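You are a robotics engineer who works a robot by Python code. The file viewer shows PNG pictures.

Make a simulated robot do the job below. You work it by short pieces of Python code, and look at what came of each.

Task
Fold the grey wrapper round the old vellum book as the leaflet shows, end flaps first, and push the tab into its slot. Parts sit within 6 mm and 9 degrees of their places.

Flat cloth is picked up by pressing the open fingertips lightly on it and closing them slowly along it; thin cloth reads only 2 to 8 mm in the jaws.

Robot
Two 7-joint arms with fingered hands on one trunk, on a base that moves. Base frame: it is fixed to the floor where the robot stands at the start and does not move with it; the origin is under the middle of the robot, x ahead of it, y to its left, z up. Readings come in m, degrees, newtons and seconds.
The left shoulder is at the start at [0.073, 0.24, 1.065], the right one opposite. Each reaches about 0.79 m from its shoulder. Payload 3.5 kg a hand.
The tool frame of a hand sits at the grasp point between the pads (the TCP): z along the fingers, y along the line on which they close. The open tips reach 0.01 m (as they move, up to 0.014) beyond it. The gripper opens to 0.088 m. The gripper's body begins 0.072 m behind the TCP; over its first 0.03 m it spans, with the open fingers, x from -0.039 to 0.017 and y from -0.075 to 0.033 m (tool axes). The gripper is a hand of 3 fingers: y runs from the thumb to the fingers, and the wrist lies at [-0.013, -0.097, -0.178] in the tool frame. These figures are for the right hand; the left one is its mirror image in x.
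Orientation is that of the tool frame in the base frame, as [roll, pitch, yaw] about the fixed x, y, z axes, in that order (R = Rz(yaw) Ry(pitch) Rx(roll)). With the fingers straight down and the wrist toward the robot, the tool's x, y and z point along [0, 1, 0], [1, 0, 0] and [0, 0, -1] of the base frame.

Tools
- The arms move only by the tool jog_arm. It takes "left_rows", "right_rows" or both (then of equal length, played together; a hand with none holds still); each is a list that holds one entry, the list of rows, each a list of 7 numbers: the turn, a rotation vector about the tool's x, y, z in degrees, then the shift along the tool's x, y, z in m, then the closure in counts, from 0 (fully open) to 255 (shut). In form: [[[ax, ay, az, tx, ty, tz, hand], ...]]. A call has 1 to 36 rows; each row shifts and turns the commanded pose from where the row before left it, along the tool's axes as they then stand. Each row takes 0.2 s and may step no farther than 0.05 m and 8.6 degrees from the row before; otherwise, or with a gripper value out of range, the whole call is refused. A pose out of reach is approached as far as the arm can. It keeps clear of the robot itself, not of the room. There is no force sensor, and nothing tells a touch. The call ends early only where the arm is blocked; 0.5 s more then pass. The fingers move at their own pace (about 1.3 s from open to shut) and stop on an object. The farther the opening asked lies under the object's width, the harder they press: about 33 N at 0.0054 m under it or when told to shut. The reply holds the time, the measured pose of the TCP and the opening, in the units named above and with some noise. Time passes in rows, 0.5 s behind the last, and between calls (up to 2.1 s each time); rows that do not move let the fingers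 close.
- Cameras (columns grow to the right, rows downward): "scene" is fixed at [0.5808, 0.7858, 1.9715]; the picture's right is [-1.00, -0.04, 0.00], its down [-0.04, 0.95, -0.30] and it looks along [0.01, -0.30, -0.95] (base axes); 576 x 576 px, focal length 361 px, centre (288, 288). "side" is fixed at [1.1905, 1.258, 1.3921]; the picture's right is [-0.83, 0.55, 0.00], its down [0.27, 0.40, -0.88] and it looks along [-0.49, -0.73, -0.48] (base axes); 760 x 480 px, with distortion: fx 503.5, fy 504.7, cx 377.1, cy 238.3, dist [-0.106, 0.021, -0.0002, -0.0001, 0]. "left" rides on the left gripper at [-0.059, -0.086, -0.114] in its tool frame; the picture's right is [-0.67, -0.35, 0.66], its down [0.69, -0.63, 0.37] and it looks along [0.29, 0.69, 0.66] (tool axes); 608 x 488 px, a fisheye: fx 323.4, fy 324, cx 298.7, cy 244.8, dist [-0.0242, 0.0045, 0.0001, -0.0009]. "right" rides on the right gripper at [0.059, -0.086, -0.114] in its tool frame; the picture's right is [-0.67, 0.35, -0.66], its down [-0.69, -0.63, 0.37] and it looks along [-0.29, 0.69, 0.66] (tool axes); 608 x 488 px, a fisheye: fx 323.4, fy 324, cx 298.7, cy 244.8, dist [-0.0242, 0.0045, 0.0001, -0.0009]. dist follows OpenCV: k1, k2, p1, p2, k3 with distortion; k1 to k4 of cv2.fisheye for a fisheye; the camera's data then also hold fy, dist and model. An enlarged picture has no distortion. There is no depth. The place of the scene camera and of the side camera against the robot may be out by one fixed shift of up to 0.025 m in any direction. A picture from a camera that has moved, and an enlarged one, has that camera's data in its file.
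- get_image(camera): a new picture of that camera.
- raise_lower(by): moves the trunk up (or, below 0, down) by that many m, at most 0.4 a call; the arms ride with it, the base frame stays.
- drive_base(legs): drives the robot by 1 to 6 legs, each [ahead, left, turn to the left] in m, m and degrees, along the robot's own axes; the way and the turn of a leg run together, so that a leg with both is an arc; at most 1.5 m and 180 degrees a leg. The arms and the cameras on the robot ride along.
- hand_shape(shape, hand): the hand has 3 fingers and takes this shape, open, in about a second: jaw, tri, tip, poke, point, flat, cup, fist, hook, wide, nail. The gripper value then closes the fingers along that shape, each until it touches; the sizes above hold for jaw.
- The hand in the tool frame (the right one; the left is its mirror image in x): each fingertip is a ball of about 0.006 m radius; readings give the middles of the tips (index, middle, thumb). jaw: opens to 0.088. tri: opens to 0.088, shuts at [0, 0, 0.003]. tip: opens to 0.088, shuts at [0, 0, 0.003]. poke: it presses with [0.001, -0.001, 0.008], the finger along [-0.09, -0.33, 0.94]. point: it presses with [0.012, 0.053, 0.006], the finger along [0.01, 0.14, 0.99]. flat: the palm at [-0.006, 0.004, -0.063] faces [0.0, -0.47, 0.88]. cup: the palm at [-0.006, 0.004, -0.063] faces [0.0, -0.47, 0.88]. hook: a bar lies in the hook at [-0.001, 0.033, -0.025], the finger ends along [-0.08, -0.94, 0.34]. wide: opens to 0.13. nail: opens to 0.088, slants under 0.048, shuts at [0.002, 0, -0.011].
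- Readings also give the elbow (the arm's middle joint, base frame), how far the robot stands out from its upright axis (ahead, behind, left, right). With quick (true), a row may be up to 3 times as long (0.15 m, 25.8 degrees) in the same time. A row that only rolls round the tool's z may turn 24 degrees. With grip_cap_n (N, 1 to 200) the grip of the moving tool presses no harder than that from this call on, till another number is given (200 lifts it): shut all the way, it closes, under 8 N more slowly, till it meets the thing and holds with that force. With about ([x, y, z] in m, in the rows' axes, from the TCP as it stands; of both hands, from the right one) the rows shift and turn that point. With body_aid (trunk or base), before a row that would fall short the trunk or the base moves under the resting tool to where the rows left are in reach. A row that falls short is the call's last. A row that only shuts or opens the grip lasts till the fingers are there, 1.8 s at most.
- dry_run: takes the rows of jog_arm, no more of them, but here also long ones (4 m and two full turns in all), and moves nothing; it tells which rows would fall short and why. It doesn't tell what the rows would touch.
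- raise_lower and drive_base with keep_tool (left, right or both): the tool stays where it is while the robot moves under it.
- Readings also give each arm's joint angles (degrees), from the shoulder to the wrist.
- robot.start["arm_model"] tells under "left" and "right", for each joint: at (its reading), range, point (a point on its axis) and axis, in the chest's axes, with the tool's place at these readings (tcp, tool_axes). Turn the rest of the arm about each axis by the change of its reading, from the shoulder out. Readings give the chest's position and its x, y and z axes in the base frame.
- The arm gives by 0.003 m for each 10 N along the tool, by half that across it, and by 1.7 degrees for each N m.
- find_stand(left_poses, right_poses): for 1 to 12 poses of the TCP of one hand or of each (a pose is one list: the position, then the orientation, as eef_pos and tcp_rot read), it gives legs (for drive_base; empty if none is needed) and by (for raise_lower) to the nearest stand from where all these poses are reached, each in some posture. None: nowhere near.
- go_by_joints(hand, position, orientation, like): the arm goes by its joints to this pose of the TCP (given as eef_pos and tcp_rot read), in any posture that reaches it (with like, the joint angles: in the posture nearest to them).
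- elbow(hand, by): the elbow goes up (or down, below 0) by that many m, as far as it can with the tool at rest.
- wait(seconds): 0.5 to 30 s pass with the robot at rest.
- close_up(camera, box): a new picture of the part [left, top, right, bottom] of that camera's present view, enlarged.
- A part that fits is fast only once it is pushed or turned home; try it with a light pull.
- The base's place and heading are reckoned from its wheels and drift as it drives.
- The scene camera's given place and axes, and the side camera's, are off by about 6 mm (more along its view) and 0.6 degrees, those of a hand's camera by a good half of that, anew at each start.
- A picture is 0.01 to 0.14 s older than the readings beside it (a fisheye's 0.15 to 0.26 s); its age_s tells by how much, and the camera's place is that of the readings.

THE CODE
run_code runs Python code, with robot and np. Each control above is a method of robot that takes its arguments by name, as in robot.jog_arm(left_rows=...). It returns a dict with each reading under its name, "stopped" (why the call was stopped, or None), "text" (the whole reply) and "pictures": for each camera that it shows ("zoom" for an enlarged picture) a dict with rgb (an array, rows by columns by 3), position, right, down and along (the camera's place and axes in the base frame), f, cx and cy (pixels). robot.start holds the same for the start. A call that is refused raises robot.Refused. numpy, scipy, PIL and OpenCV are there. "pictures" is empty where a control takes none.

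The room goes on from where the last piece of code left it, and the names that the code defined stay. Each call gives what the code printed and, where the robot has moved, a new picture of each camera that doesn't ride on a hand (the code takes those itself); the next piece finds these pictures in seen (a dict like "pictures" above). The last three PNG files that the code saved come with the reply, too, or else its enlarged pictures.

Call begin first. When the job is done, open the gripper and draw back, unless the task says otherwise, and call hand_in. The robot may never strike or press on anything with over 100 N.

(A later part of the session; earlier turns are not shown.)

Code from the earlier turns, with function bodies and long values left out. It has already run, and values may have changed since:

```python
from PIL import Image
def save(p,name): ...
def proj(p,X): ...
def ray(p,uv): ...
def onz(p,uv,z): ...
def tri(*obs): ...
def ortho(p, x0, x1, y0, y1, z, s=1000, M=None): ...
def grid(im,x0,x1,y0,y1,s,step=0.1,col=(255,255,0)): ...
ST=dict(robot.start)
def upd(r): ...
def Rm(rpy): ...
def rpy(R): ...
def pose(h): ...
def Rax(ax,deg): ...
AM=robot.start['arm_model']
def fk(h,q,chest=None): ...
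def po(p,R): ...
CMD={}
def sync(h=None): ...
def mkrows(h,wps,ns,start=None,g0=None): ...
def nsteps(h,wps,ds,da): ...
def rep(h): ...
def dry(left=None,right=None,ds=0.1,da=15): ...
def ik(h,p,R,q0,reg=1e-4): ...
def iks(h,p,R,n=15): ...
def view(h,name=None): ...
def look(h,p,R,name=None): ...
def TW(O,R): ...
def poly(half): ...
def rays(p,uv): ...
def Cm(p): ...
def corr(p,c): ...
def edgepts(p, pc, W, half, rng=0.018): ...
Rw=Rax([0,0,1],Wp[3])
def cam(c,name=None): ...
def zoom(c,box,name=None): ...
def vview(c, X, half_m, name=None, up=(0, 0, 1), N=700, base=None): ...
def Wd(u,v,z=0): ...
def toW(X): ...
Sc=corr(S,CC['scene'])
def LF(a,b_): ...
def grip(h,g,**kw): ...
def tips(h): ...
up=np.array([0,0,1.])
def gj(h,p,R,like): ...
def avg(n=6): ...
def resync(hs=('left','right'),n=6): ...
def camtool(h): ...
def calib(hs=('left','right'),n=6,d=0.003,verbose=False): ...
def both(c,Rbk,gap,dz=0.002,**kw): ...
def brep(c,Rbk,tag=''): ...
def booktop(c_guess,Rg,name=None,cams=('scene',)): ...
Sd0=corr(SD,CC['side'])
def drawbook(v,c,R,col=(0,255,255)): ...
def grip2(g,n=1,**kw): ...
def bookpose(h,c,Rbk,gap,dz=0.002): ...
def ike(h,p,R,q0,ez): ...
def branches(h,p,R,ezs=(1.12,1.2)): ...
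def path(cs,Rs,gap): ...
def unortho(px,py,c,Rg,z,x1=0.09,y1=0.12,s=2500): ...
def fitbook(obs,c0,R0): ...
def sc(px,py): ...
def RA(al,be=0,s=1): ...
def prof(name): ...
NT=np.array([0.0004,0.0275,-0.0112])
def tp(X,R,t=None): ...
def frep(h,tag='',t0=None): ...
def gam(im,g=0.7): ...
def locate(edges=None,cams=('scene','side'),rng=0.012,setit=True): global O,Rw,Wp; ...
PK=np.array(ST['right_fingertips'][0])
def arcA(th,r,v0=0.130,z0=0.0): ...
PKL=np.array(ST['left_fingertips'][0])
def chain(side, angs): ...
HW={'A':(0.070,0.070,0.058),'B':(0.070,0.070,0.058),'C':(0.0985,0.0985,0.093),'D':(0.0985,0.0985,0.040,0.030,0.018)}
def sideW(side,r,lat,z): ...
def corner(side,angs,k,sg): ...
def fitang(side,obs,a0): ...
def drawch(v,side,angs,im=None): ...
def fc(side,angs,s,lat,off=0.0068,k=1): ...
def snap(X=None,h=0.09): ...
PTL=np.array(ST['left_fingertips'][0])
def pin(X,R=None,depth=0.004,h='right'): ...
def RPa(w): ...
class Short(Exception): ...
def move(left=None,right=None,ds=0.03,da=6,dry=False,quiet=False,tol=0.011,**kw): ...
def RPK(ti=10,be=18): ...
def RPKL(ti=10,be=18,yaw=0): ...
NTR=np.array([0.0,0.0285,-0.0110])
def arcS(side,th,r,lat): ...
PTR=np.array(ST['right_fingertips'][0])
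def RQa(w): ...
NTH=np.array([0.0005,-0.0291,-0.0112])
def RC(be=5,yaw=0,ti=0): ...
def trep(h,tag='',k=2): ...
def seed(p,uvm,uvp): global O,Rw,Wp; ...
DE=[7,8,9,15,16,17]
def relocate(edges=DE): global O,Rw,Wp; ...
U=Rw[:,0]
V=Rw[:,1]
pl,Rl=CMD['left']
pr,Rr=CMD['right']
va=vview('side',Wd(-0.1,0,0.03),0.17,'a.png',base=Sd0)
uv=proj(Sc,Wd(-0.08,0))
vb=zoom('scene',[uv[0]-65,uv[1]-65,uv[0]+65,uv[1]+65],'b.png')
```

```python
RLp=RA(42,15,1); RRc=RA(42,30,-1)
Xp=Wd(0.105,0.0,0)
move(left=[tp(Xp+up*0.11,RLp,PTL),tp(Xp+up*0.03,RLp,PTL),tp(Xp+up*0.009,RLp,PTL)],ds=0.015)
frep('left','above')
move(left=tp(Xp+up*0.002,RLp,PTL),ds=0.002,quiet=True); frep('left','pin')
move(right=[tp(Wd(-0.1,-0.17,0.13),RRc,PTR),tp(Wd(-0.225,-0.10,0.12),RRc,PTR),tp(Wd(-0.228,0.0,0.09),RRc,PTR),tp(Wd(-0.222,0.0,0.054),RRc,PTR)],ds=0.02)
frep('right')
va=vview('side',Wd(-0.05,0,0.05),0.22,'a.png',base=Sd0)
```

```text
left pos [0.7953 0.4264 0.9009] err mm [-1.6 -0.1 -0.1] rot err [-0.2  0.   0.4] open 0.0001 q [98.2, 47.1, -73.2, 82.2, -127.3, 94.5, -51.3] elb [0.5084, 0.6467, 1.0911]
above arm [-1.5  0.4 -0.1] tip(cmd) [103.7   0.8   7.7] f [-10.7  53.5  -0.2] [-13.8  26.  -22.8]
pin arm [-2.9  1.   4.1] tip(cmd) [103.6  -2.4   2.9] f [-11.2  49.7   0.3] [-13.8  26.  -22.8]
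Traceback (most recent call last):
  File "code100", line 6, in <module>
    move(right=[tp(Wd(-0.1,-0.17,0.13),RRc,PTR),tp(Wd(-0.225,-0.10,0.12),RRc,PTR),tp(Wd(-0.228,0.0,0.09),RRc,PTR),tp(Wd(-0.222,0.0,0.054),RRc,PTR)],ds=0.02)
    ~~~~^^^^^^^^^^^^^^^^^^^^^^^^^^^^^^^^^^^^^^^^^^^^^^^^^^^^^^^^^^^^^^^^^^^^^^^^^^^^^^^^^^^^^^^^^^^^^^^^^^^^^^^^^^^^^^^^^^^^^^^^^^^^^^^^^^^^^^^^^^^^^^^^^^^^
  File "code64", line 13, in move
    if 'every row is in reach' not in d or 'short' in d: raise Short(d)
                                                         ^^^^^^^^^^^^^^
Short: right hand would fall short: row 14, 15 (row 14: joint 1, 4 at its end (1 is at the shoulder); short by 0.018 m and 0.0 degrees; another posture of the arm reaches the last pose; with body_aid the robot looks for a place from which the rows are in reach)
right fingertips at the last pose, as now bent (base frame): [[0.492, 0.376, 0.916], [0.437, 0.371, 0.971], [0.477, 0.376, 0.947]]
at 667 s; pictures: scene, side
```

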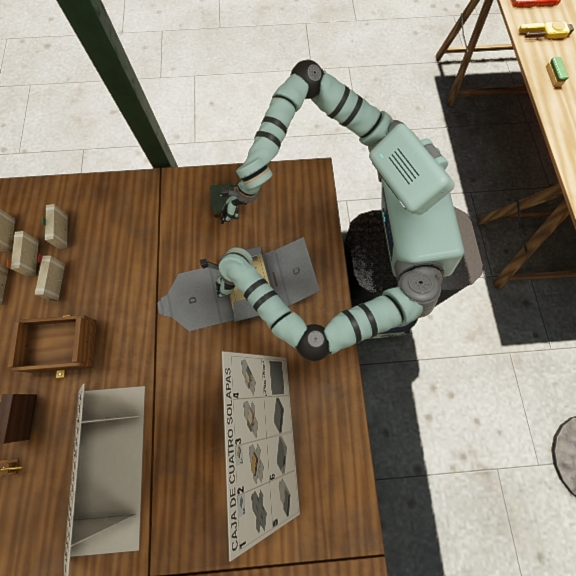

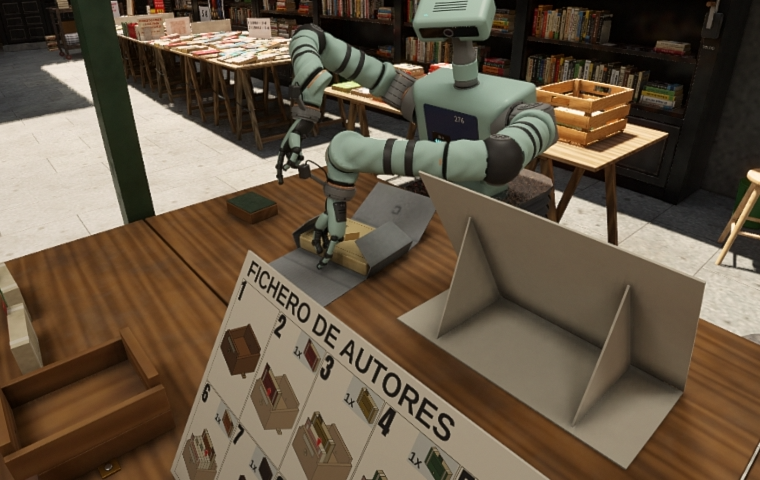

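```python
move(right=[tp(Wd(-0.08,-0.13,0.12),RRc,PTR),tp(Wd(-0.19,0.0,0.10),RRc,PTR),tp(Wd(-0.232,0.01,0.085),RRc,PTR),tp(Wd(-0.222,0.01,0.054),RRc,PTR)],ds=0.02)
frep('right')
va=vview('side',Wd(-0.05,0,0.05),0.22,'a.png',base=Sd0)
cam('right','b.png')
```

```text
Traceback (most recent call last):
  File "code101", line 1, in <module>
    move(right=[tp(Wd(-0.08,-0.13,0.12),RRc,PTR),tp(Wd(-0.19,0.0,0.10),RRc,PTR),tp(Wd(-0.232,0.01,0.085),RRc,PTR),tp(Wd(-0.222,0.01,0.054),RRc,PTR)],ds=0.02)
    ~~~~^^^^^^^^^^^^^^^^^^^^^^^^^^^^^^^^^^^^^^^^^^^^^^^^^^^^^^^^^^^^^^^^^^^^^^^^^^^^^^^^^^^^^^^^^^^^^^^^^^^^^^^^^^^^^^^^^^^^^^^^^^^^^^^^^^^^^^^^^^^^^^^^^^^^^
  File "code64", line 13, in move
    if 'every row is in reach' not in d or 'short' in d: raise Short(d)
                                                         ^^^^^^^^^^^^^^
Short: right hand would fall short: row 19, 20, 21 (row 19: the arm would meet the robot's body; short by 0.006 m and 0.0 degrees; another posture of the arm reaches the last pose; with body_aid the robot looks for a place from which the rows are in reach)
right fingertips at the last pose, as now bent (base frame): [[0.49, 0.385, 0.916], [0.434, 0.38, 0.971], [0.475, 0.385, 0.947]]
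at 667 s; pictures: scene, side
```

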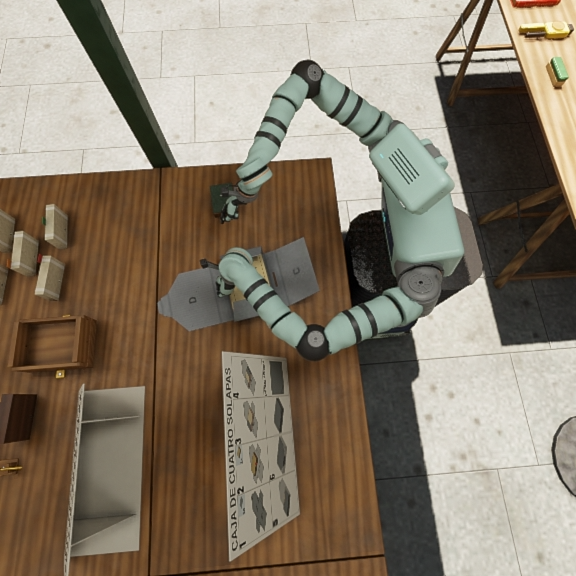

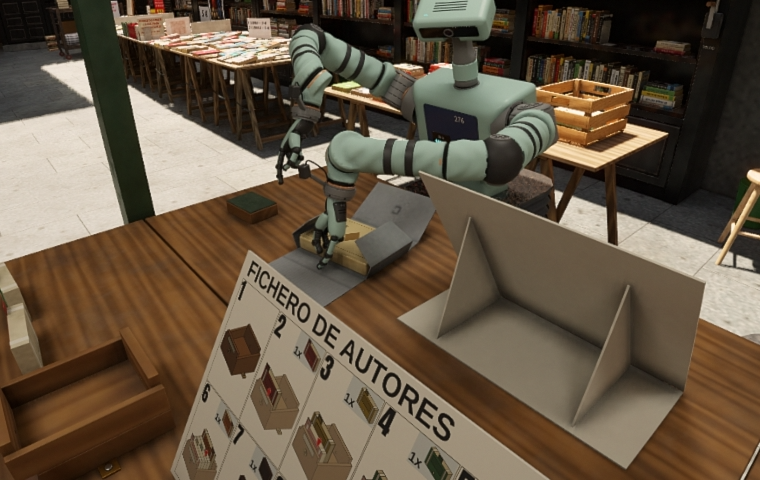

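```python
RR20=RA(42,20,-1)
move(right=[tp(Wd(-0.08,-0.13,0.12),RR20,PTR),tp(Wd(-0.19,0.0,0.10),RR20,PTR),tp(Wd(-0.226,0.0,0.085),RR20,PTR),tp(Wd(-0.218,0.0,0.054),RR20,PTR)],ds=0.02)
frep('right')
va=vview('side',Wd(-0.05,0,0.05),0.22,'a.png',base=Sd0)
cam('right','b.png')
```

```text
right pos [0.4637 0.4054 0.9465] err mm [ 0.9 -0.3  1.5] rot err [ 0.1 -0.1 -0. ] open 0.0808 q [142.5, 27.9, -92.5, 127.9, -107.1, 70.9, 10.3] elb [0.5192, 0.1211, 1.2753]
 arm [ 0.8 -0.6  1.5] tip(cmd) [-218.    -0.3   55.6] f [12.4 52.  -1. ] [ 15.1  26.6 -21.5]
at 672 s; pictures: scene, side, a.png, b.png
```

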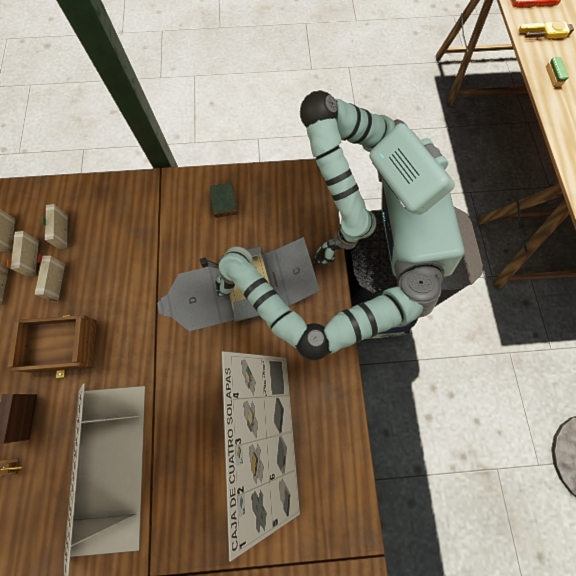

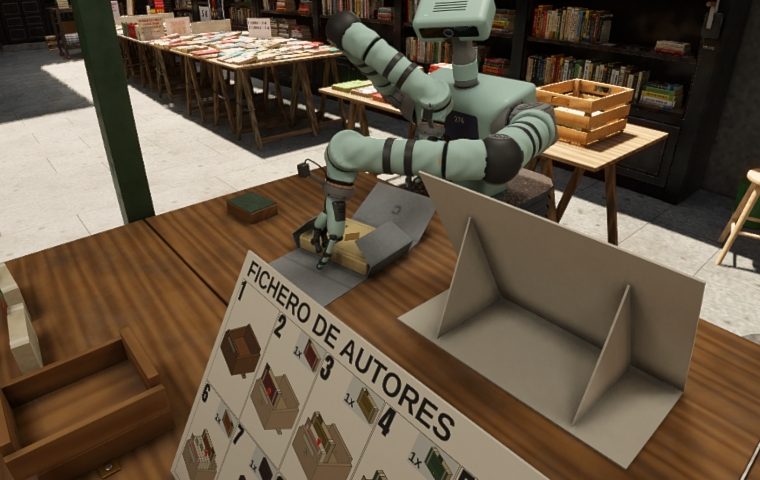

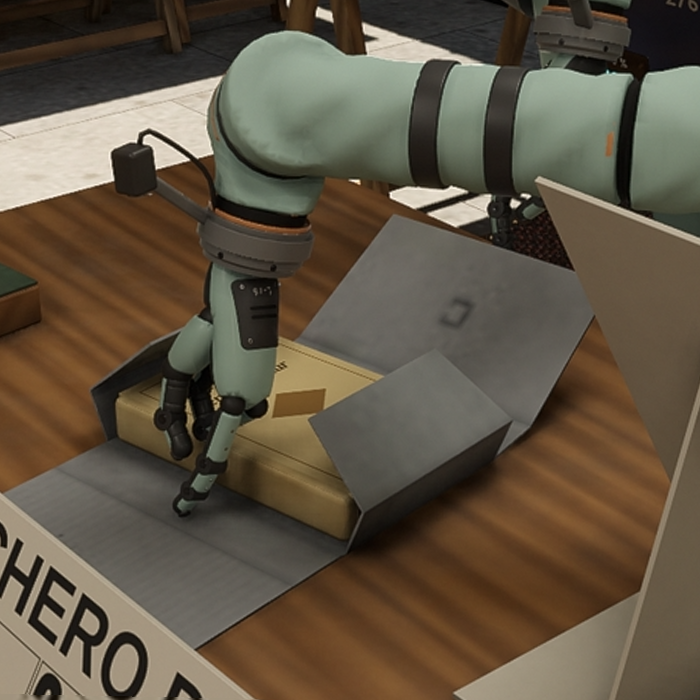

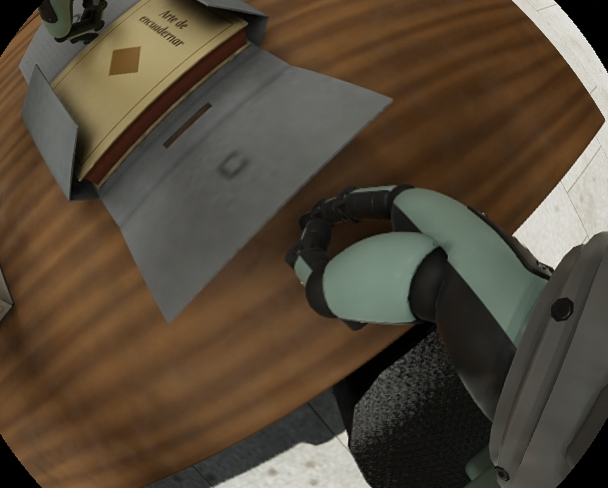

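```python
fr=[]
P1=[((7,27),20),((9,34),24),((11,42),28),((14,52),30)]
move(right=[tp(fc('C',a,0.104,0),RA(42,b,-1),PTR) for a,b in P1],ds=0.008,quiet=True); frep('right','52'); snap(Wd(-0.08,0,0.06),0.14); cam('right','b.png')
P2=[(16,62),(18,72),(20,82),(22,92)]
move(right=[tp(fc('C',a,0.104,0),RRc,PTR) for a in P2],ds=0.008,quiet=True); frep('right','92'); frep('left'); snap(Wd(-0.08,0,0.06),0.14); cam('right','c.png')
Image.fromarray(np.hstack(fr)).save('a.png')
```

```text
52 arm [1.9 0.6 1.8] tip(cmd) [-159.6   -0.   100.9] f [11.  52.3 -0.3] [ 15.1  26.6 -21.5]
92 arm [-1.1 -1.6  1.4] tip(cmd) [-72.2  -1.7 110.5] f [11.5 54.4 -0.4] [ 15.1  26.6 -21.5]
 arm [-0.7 -1.3  5.6] tip(cmd) [104.2   1.9   2.1] f [-11.6  53.5  -1.9] [-13.8  26.  -22.8]
at 678 s; pictures: scene, side, b.png, c.png, a.png
```

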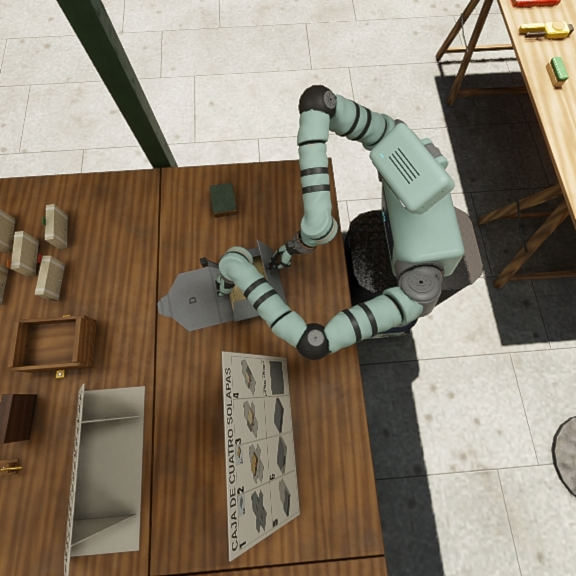

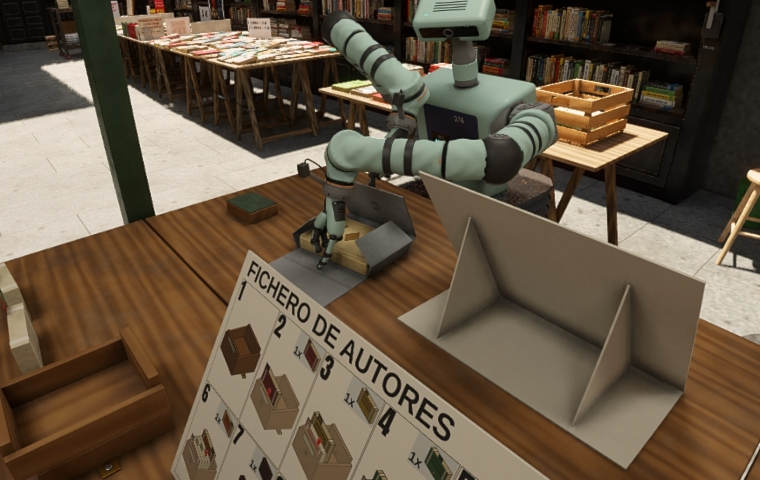

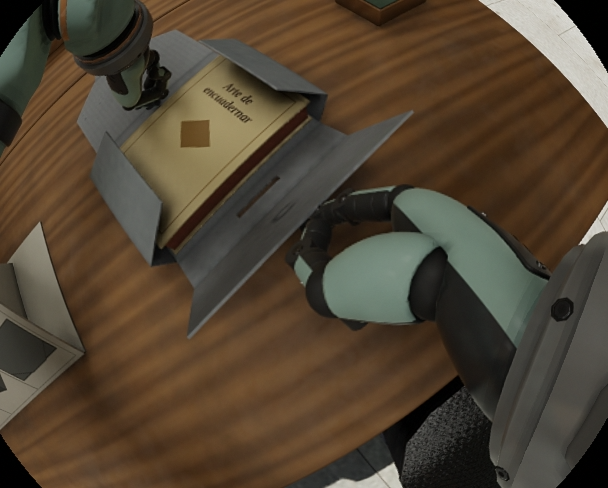

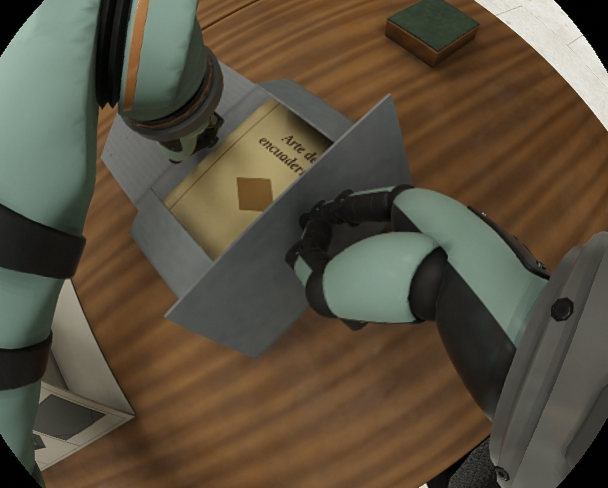

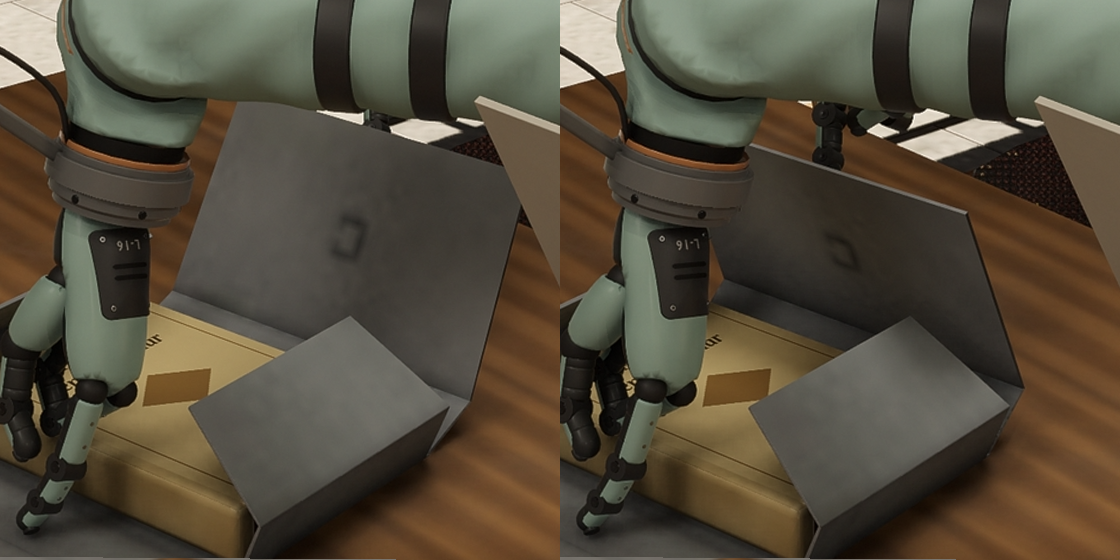

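```python
va=vview('side',Wd(-0.08,0,0.06),0.14,base=Sd0,N=560); vc=cam('right')
aC=fitang('C',[(va,(407,211),2,1),(va,(463,387),1,1),(va,(165,278),1,-1),(vc,(390,94),2,-1),(vc,(166,317),2,1),(vc,(255,356),1,1)],(22,90))
```

```text
C [43.5 68.8] res 4.8 [[0.073, -0.0008], [0.1005, 0.0254], [0.0568, 0.1317]]
at 678 s; pictures: 999_zoom.png
```

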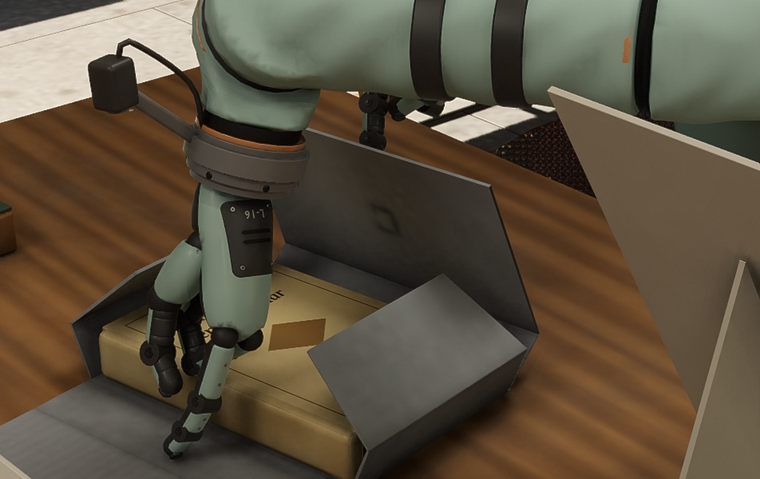

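```python
fr=[]
P1=[((50,69),33),((57,69),36),((64,69),39)]
move(right=[tp(fc('C',a,0.089,0),RA(42,b,-1),PTR) for a,b in P1],ds=0.006,quiet=True); frep('right','64'); snap(Wd(-0.05,0,0.05),0.13)
P1=[((69,71),41),((73,74),43)]
move(right=[tp(fc('C',a,0.089,0),RA(42,b,-1),PTR) for a,b in P1],ds=0.005,quiet=True); frep('right','73'); frep('left'); snap(Wd(-0.05,0,0.05),0.13); vc=cam('right','c.png')
Image.fromarray(np.hstack(fr)).save('a.png')
```

```text
64 arm [ 0.3 -0.3  0.3] tip(cmd) [-35.2   1.2 103.2] f [11.  51.3  0.5] [ 15.1  26.6 -21.5]
73 arm [ 1.4  0.6 -0.1] tip(cmd) [-11.8  -0.8  91.2] f [13.9 53.3 -0.4] [ 15.1  26.6 -21.5]
 arm [-0.7 -0.2  4.1] tip(cmd) [103.8   0.2   1.2] f [-10.9  52.8  -0.2] [-13.8  26.  -22.8]
at 682 s; pictures: scene, side, c.png, a.png
```

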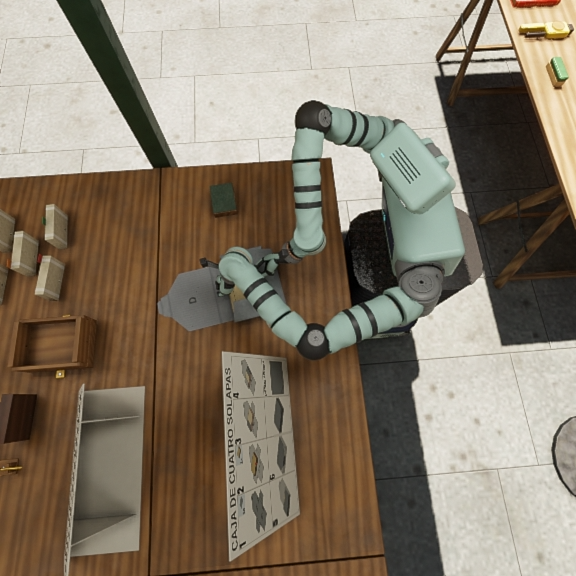

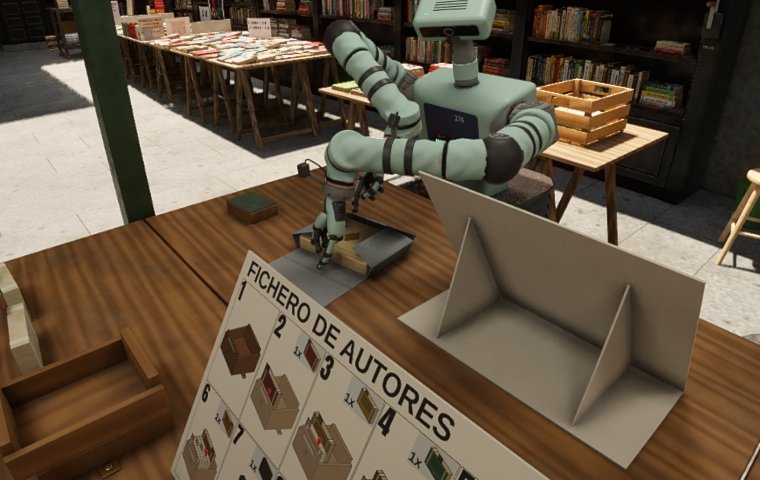

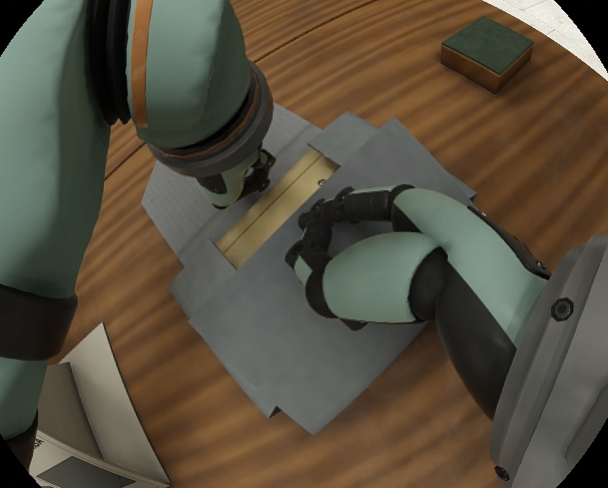

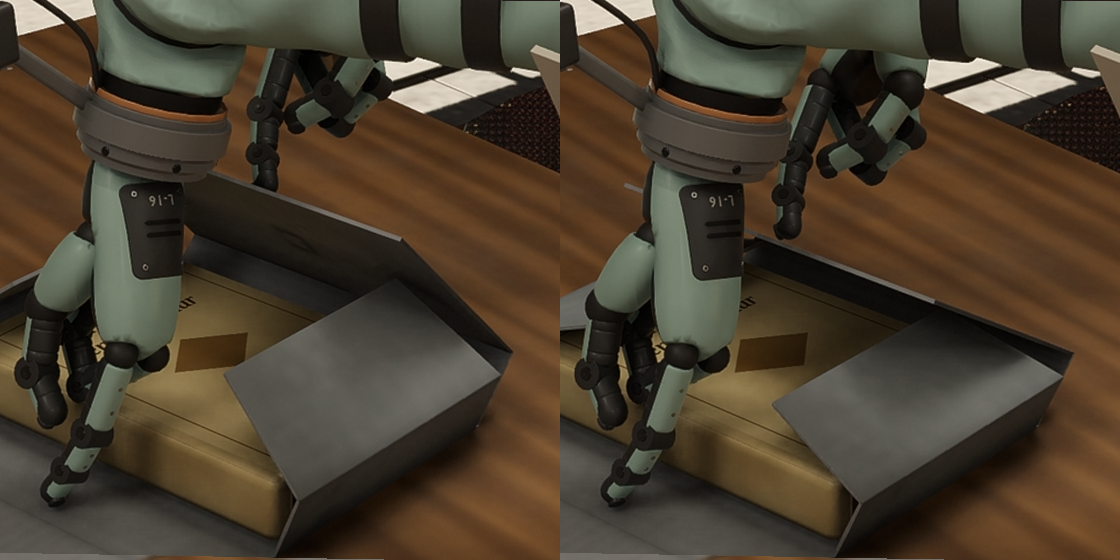

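```python
va=vview('side',Wd(-0.05,0,0.05),0.13,base=Sd0,N=560)
aC=fitang('C',[(va,(376,302),2,1),(va,(512,354),1,1),(va,(65,185),2,-1),(vc,(393,117),2,-1),(vc,(188,321),2,1),(vc,(313,434),1,1),(vc,(477,195),1,-1)],(70,70))
aA=fitang('A',[(va,(300,503),1,1),(va,(502,377),1,-1),(va,(213,403),2,1),(vc,(171,289),1,1),(vc,(269,417),1,-1),(vc,(213,239),2,1)],(70,80))
im=drawch(va,'C',aC); im=drawch(va,'A',aA,im); im2=drawch(vc,'C',aC); im2=drawch(vc,'A',aA,im2)
Image.fromarray(im).save('a.png'); Image.fromarray(im2).save('b.png')
```

```text
C [56.8 91.2] res 23.7 [[0.073, -0.0008], [0.0938, 0.031], [-0.0037, 0.092]]
A [67.3 96.2] res 2.1 [[0.0985, -0.0008], [0.1122, 0.0319], [0.0528, 0.0496]]
at 682 s; pictures: a.png, b.png
```

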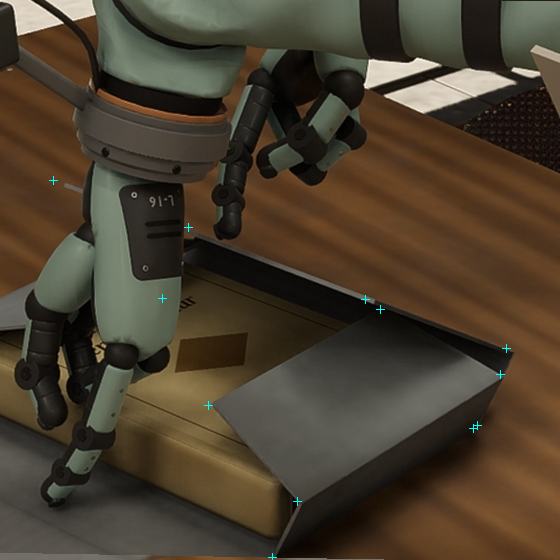

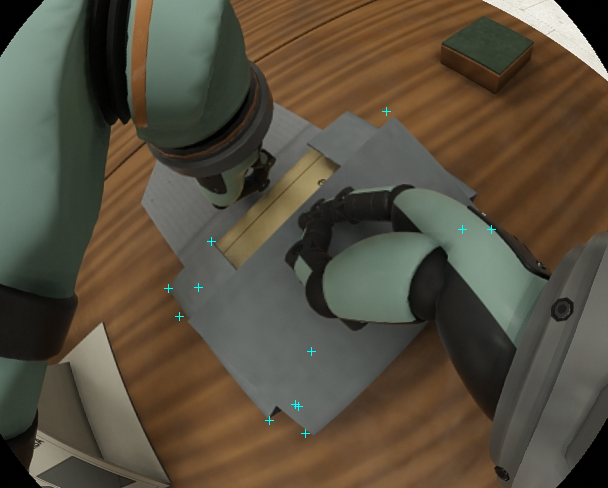

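```python
fr=[]
P1=[((50,88),0.088,42),((44,76),0.088,38),((36,66),0.088,34),((28,56),0.088,30),((22,48),0.088,28)]
move(right=[tp(fc('C',a,s,0),RA(42,b,-1),PTR) for a,s,b in P1],ds=0.012,quiet=True); snap(Wd(-0.05,0,0.05),0.13)
move(right=[tp(Wd(-0.145,0,0.04),RA(42,35,-1),PTR),tp(Wd(-0.13,0,0.009),RA(42,42,-1),PTR)],ds=0.012); snap(Wd(-0.05,0,0.05),0.13); vc=cam('right','c.png')
Image.fromarray(np.hstack(fr)).save('a.png')
```

```text
right pos [0.5384 0.4299 0.8875] err mm [ 0.4  1.1 -1.6] rot err [-0.2  0.3  0.3] open 0.0 q [141.2, 15.1, -109.5, 124.5, -143.1, 74.1, 30.9] elb [0.5144, 0.1798, 1.2443]
at 687 s; pictures: scene, side, c.png, a.png
```

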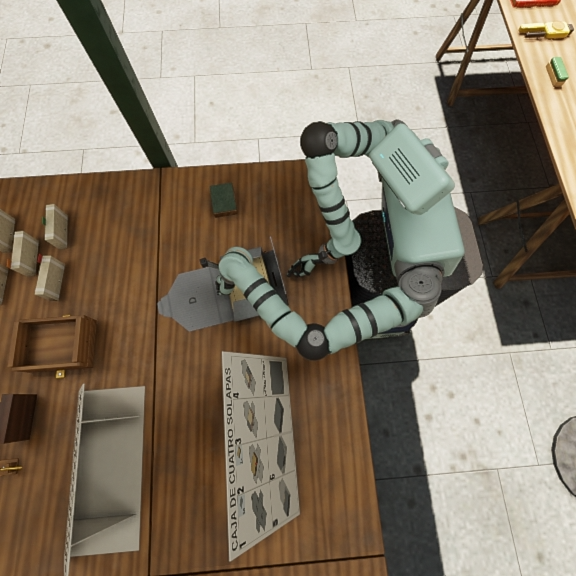

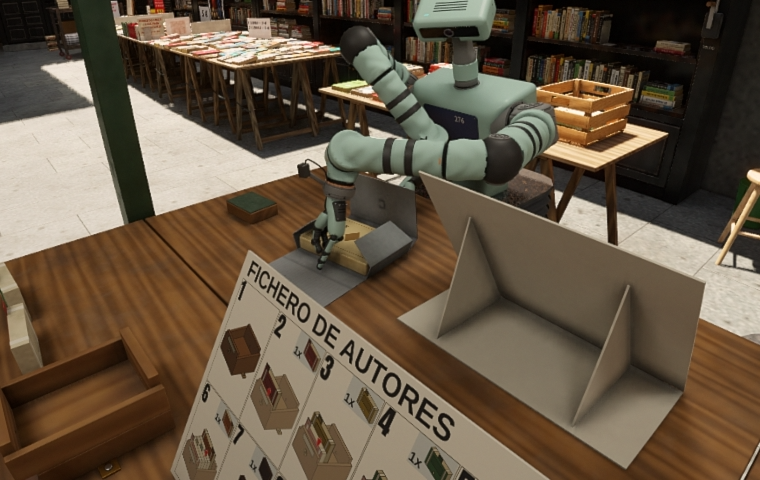

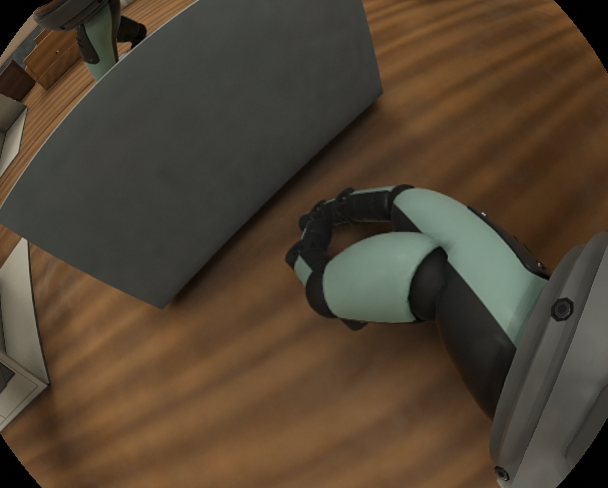

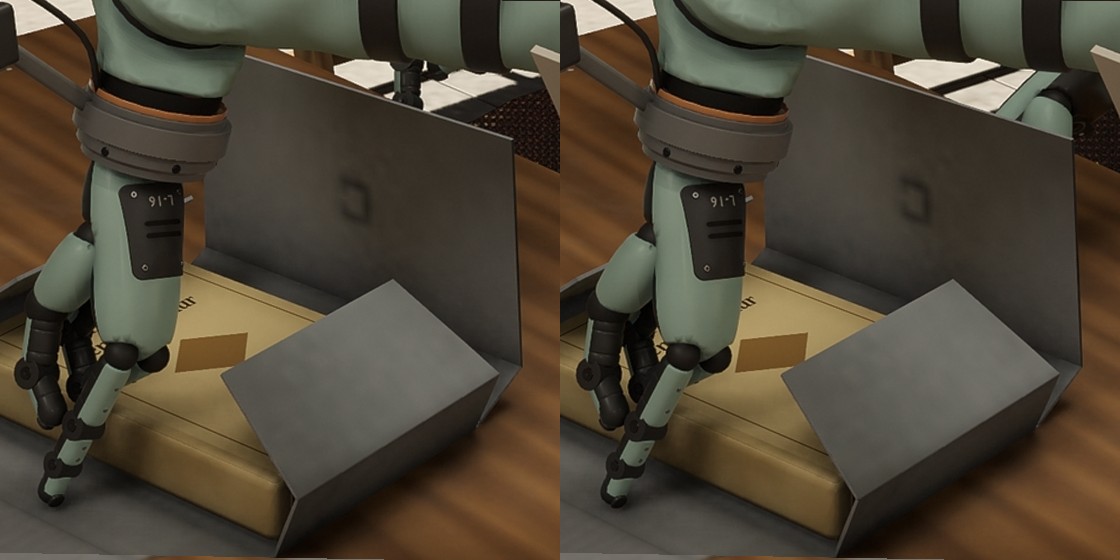

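```python
va=vview('side',Wd(-0.05,0,0.05),0.13,base=Sd0,N=560)
aC=fitang('C',[(va,(513,140),2,1),(va,(521,365),1,1),(va,(206,246),1,-1),(vc,(382,93),1,-1),(vc,(165,308),1,1)],(30,65))
fr=[]
P1=[32,40,48,56]
move(right=[tp(fc('C',(w,0),0.030,0,k=0),RA(42,42,-1),PTR) for w in P1],ds=0.004,quiet=True); frep('right','56'); snap(Wd(-0.05,0,0.05),0.13)
P1=[(63,40),(70,38)]
move(right=[tp(fc('C',(w,0),0.030,0,k=0),RA(42,b,-1),PTR) for w,b in P1],ds=0.004,quiet=True); frep('right','70'); frep('left'); snap(Wd(-0.05,0,0.05),0.13); vc=cam('right','c.png')
Image.fromarray(np.hstack(fr)).save('a.png')
```

```text
C [26.9 67.1] res 3.2 [[0.073, -0.0008], [0.1069, 0.0164], [0.0988, 0.1311]]
56 arm [ 1.1  2.  -1.8] tip(cmd) [-97.2   0.9  21.1] f [11.1 50.9 -0.4] [ 15.1  26.6 -21.5]
70 arm [-0.1  2.1 -0.5] tip(cmd) [-91.4  -0.1  24. ] f [ 9.9 52.7  0.1] [ 15.1  26.6 -21.5]
 arm [-2.6  1.   5.5] tip(cmd) [105.9  -0.1   2. ] f [-13.2  52.4  -0.1] [-13.8  26.  -22.8]
at 692 s; pictures: scene, side, c.png, a.png
```

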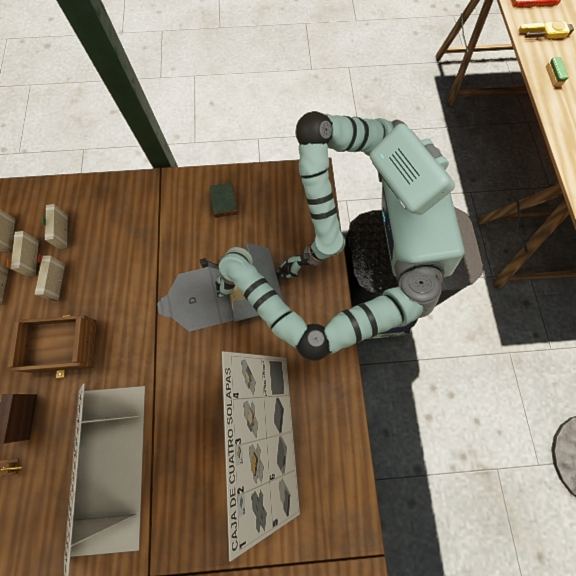

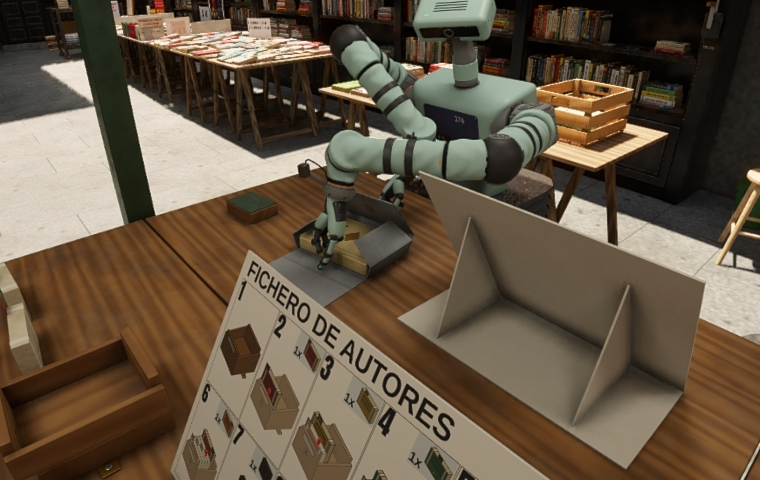

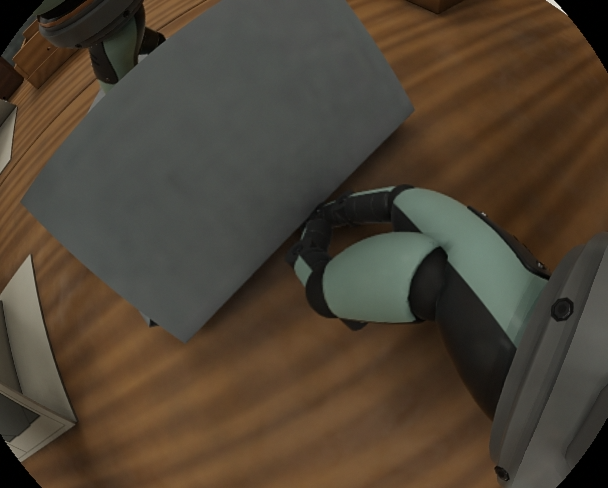

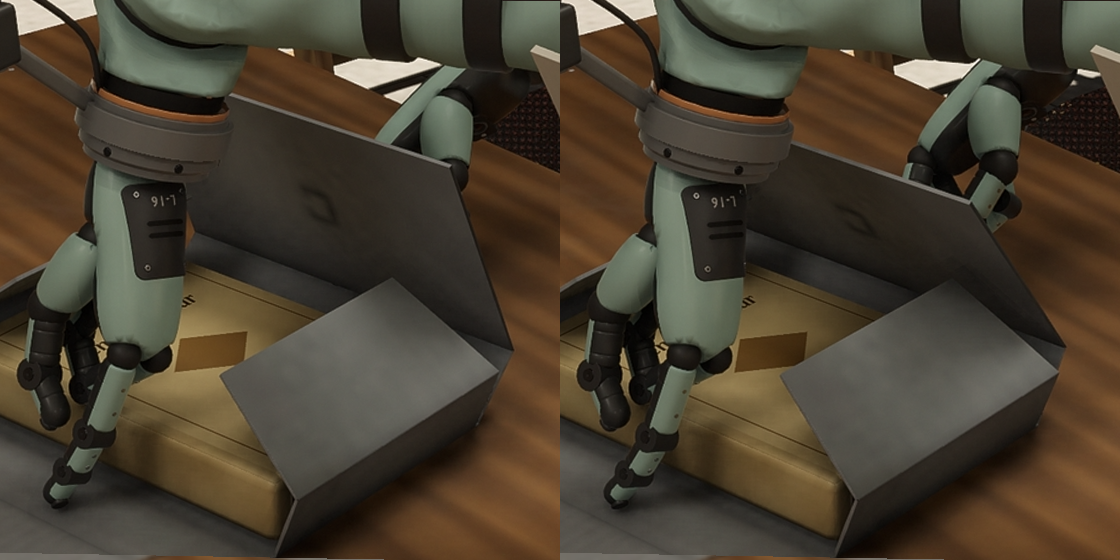

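```python
fr=[]
P1=[(77,36),(84,34)]
move(right=[tp(fc('C',(w,0),0.030,0,k=0),RA(42,b,-1),PTR) for w,b in P1],ds=0.003,quiet=True); frep('right','84'); snap(Wd(-0.05,0,0.05),0.13)
P1=[(90,32),(96,30)]
move(right=[tp(fc('C',(w,0),0.030,0,k=0),RA(42,b,-1),PTR) for w,b in P1],ds=0.003,quiet=True); frep('right','96'); frep('left'); snap(Wd(-0.05,0,0.05),0.13); vc=cam('right','c.png')
Image.fromarray(np.hstack(fr)).save('a.png')
```

```text
84 arm [-0.5 -0.  -0.7] tip(cmd) [-85.    1.2  29. ] f [10.5 50.8 -0.2] [ 15.1  26.6 -21.5]
96 arm [-1.   1.5 -0.6] tip(cmd) [-77.3   0.5  30.2] f [11.5 51.9  0.1] [ 15.1  26.6 -21.5]
 arm [-1.1  1.7  5. ] tip(cmd) [104.4   1.1   1.8] f [-11.7  53.1  -1.1] [-13.8  26.  -22.8]
at 694 s; pictures: scene, side, c.png, a.png
```

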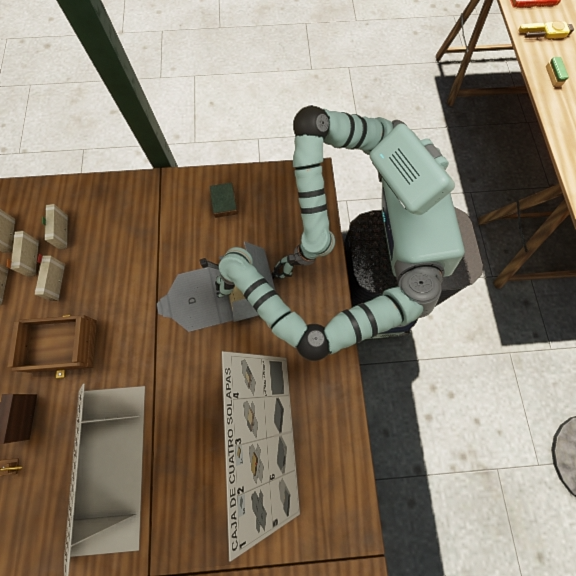

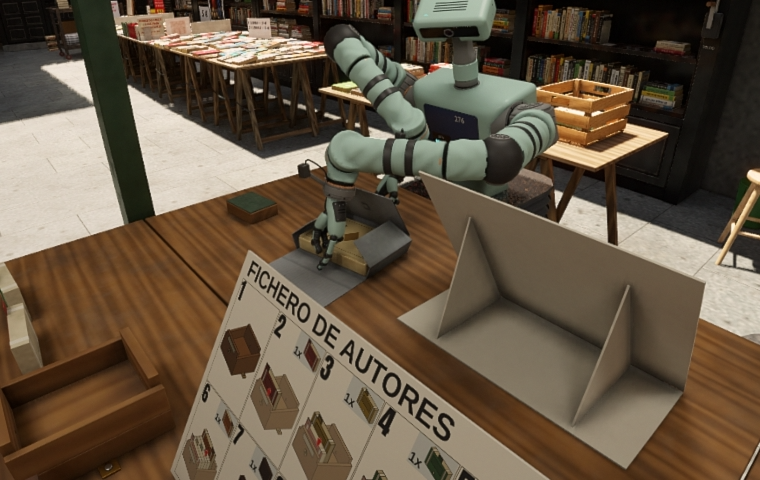

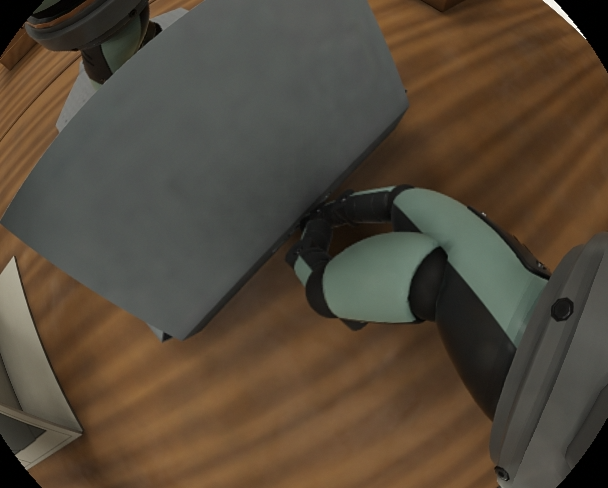

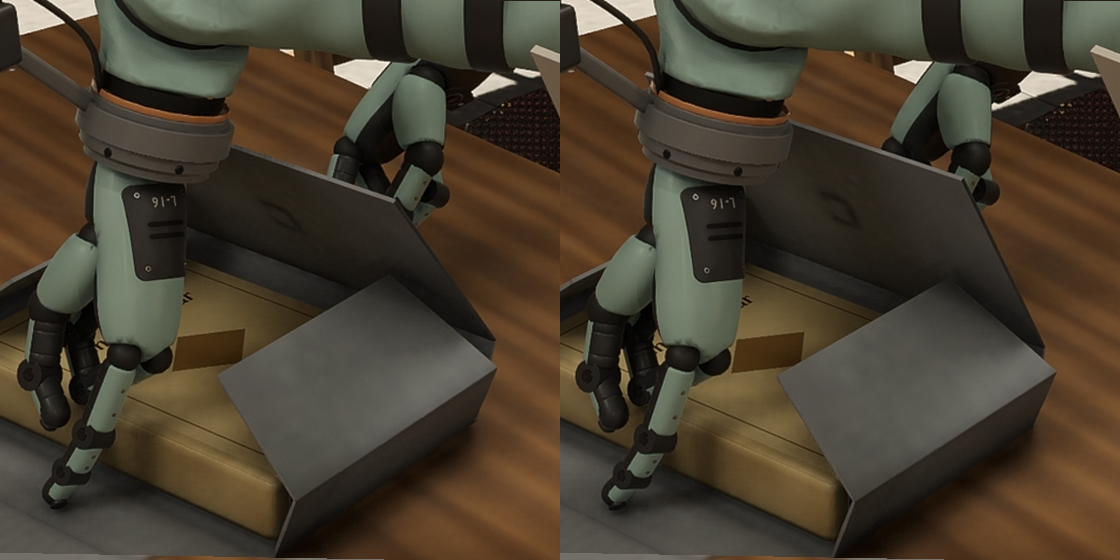

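```python
fr=[]
P1=[(88,32),(78,34),(68,36),(58,38)]
move(right=[tp(fc('C',(w,0),0.030,0,k=0),RA(42,b,-1),PTR) for w,b in P1],ds=0.006,quiet=True)
move(left=[tp(Xp+up*0.02,RLp,PTL),tp(Xp+up*0.12+V*0.03,RLp,PTL)],ds=0.015)
locate(DE)
va=vview('side',Wd(-0.05,0,0.05),0.15,'a.png',base=Sd0,N=700); vc=cam('right','b.png'); vl=cam('left','c.png')
```

```text
left pos [0.7879 0.457  1.0125] err mm [-0.2  1.8  0.5] rot err [-0.2  0.   0.3] open 0.0002 q [108.6, 53.5, -71.6, 80.7, -122.6, 105.7, -61.9] elb [0.4916, 0.6652, 1.1528]
wrapper [ 0.7067  0.44    0.8617 17.3428] shift [1.9 0.3 0. ] 0.28 n 71 med 0.12
at 699 s; pictures: scene, side, a.png, b.png, c.png
```

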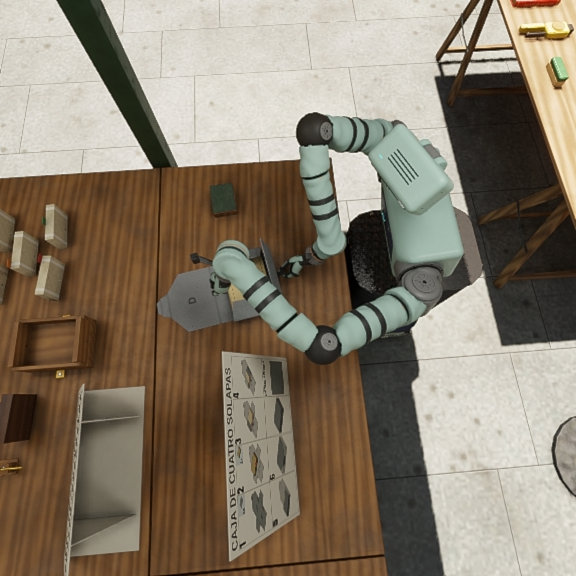

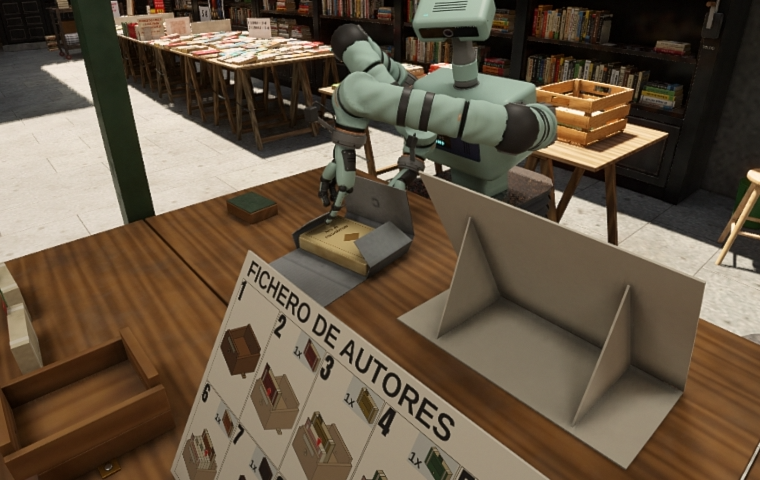

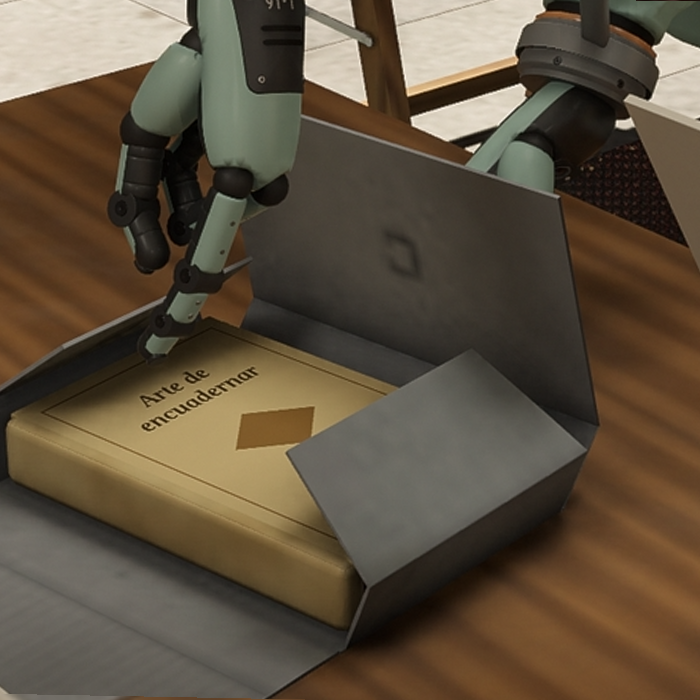

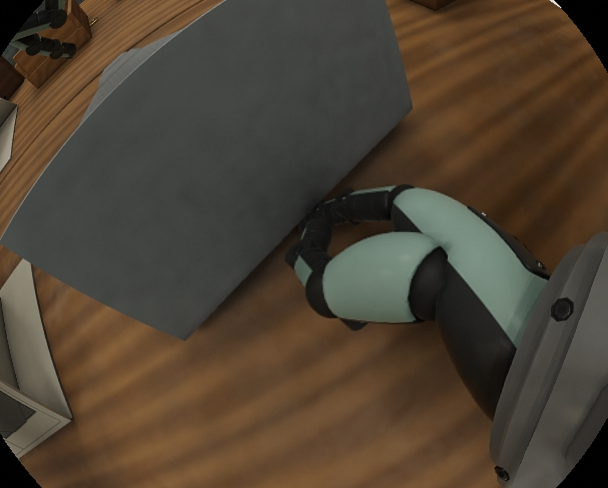

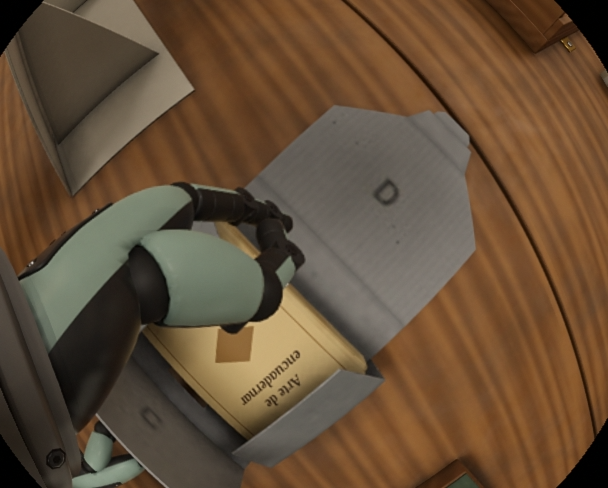

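```python
aC=fitang('C',[(va,(559,196),2,1),(va,(599,426),1,1),(va,(252,299),1,-1),(vc,(413,106),1,-1),(vc,(184,340),1,1)],(55,57))
for b in (38,45):
    p,R=tp(fc('C',(58,0),0.03,0,k=0),RA(42,b,-1),PTR); print('Rcam',toW(p+R@[0.059,-0.086,-0.114]).round(3),'Rwrist',toW(p+R@[-0.013,-0.097,-0.178]).round(3))
    p,R=tp(fc('C',(97,0),0.03,0,k=0),RA(42,b,-1),PTR); print('  end Rcam',toW(p+R@[0.059,-0.086,-0.114]).round(3),'Rwrist',toW(p+R@[-0.013,-0.097,-0.178]).round(3))
for a in [aC,(54,92),(94,86)]:
    p,R=tp(fc('C',a,0.095,0.02,off=0.0068),RA(42,5,1),PTL); print('Ltip',toW(p+R@PTL).round(3),'Lwrist',toW(p+R@[0.013,-0.097,-0.178]).round(3))
```

```text
C [55.  48.5] res 2.3 [[0.073, -0.0008], [0.0948, 0.0303], [0.0681, 0.1422]]
Rcam [-0.167  0.027  0.19 ] Rwrist [-0.258 -0.008  0.189]
  end Rcam [-0.148  0.027  0.199] Rwrist [-0.239 -0.008  0.198]
Rcam [-0.187  0.027  0.18 ] Rwrist [-0.277 -0.008  0.168]
  end Rcam [-0.169  0.027  0.189] Rwrist [-0.258 -0.008  0.177]
Ltip [-0.079  0.02   0.124] Lwrist [-0.125  0.028  0.353]
Ltip [-0.02   0.02   0.089] Lwrist [-0.066  0.028  0.317]
Ltip [0.025 0.02  0.044] Lwrist [-0.021  0.028  0.273]
at 699 s; pictures: none, as the robot has not moved
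```

```python
RL5=RA(42,5,1); fr=[]
move(right=tp(fc('C',(57,0),0.030,0,k=0),RA(42,45,-1),PTR),ds=0.006,quiet=True)
move(left=[tp(Wd(0.05,0.02,0.175),RL5,PTL),tp(Wd(-0.088,0.02,0.175),RL5,PTL),tp(Wd(-0.088,0.02,0.127),RL5,PTL)],ds=0.02); snap(Wd(-0.05,0,0.07),0.15)
move(left=[tp(fc('C',a,0.095,0.02),RL5,PTL) for a in [(55,50),(55,60),(55,70),(55,80),(56,90)]],ds=0.008,quiet=True); frep('left'); snap(Wd(-0.05,0,0.07),0.15)
Image.fromarray(np.hstack(fr)).save('a.png'); vc=cam('right','c.png')
```

```text
left pos [0.6106 0.3916 1.0219] err mm [-3.2  0.6 -0.2] rot err [-0.3 -0.2  0.2] open 0.0002 q [109.4, 60.7, -62.0, 115.7, -113.2, 116.6, -36.5] elb [0.4658, 0.689, 1.1603]
 arm [-0.8  1.6  0.8] tip(cmd) [-19.5  18.2  90.1] f [-12.2  50.5   0.3] [-13.8  26.  -22.8]
at 707 s; pictures: scene, side, a.png, c.png
```

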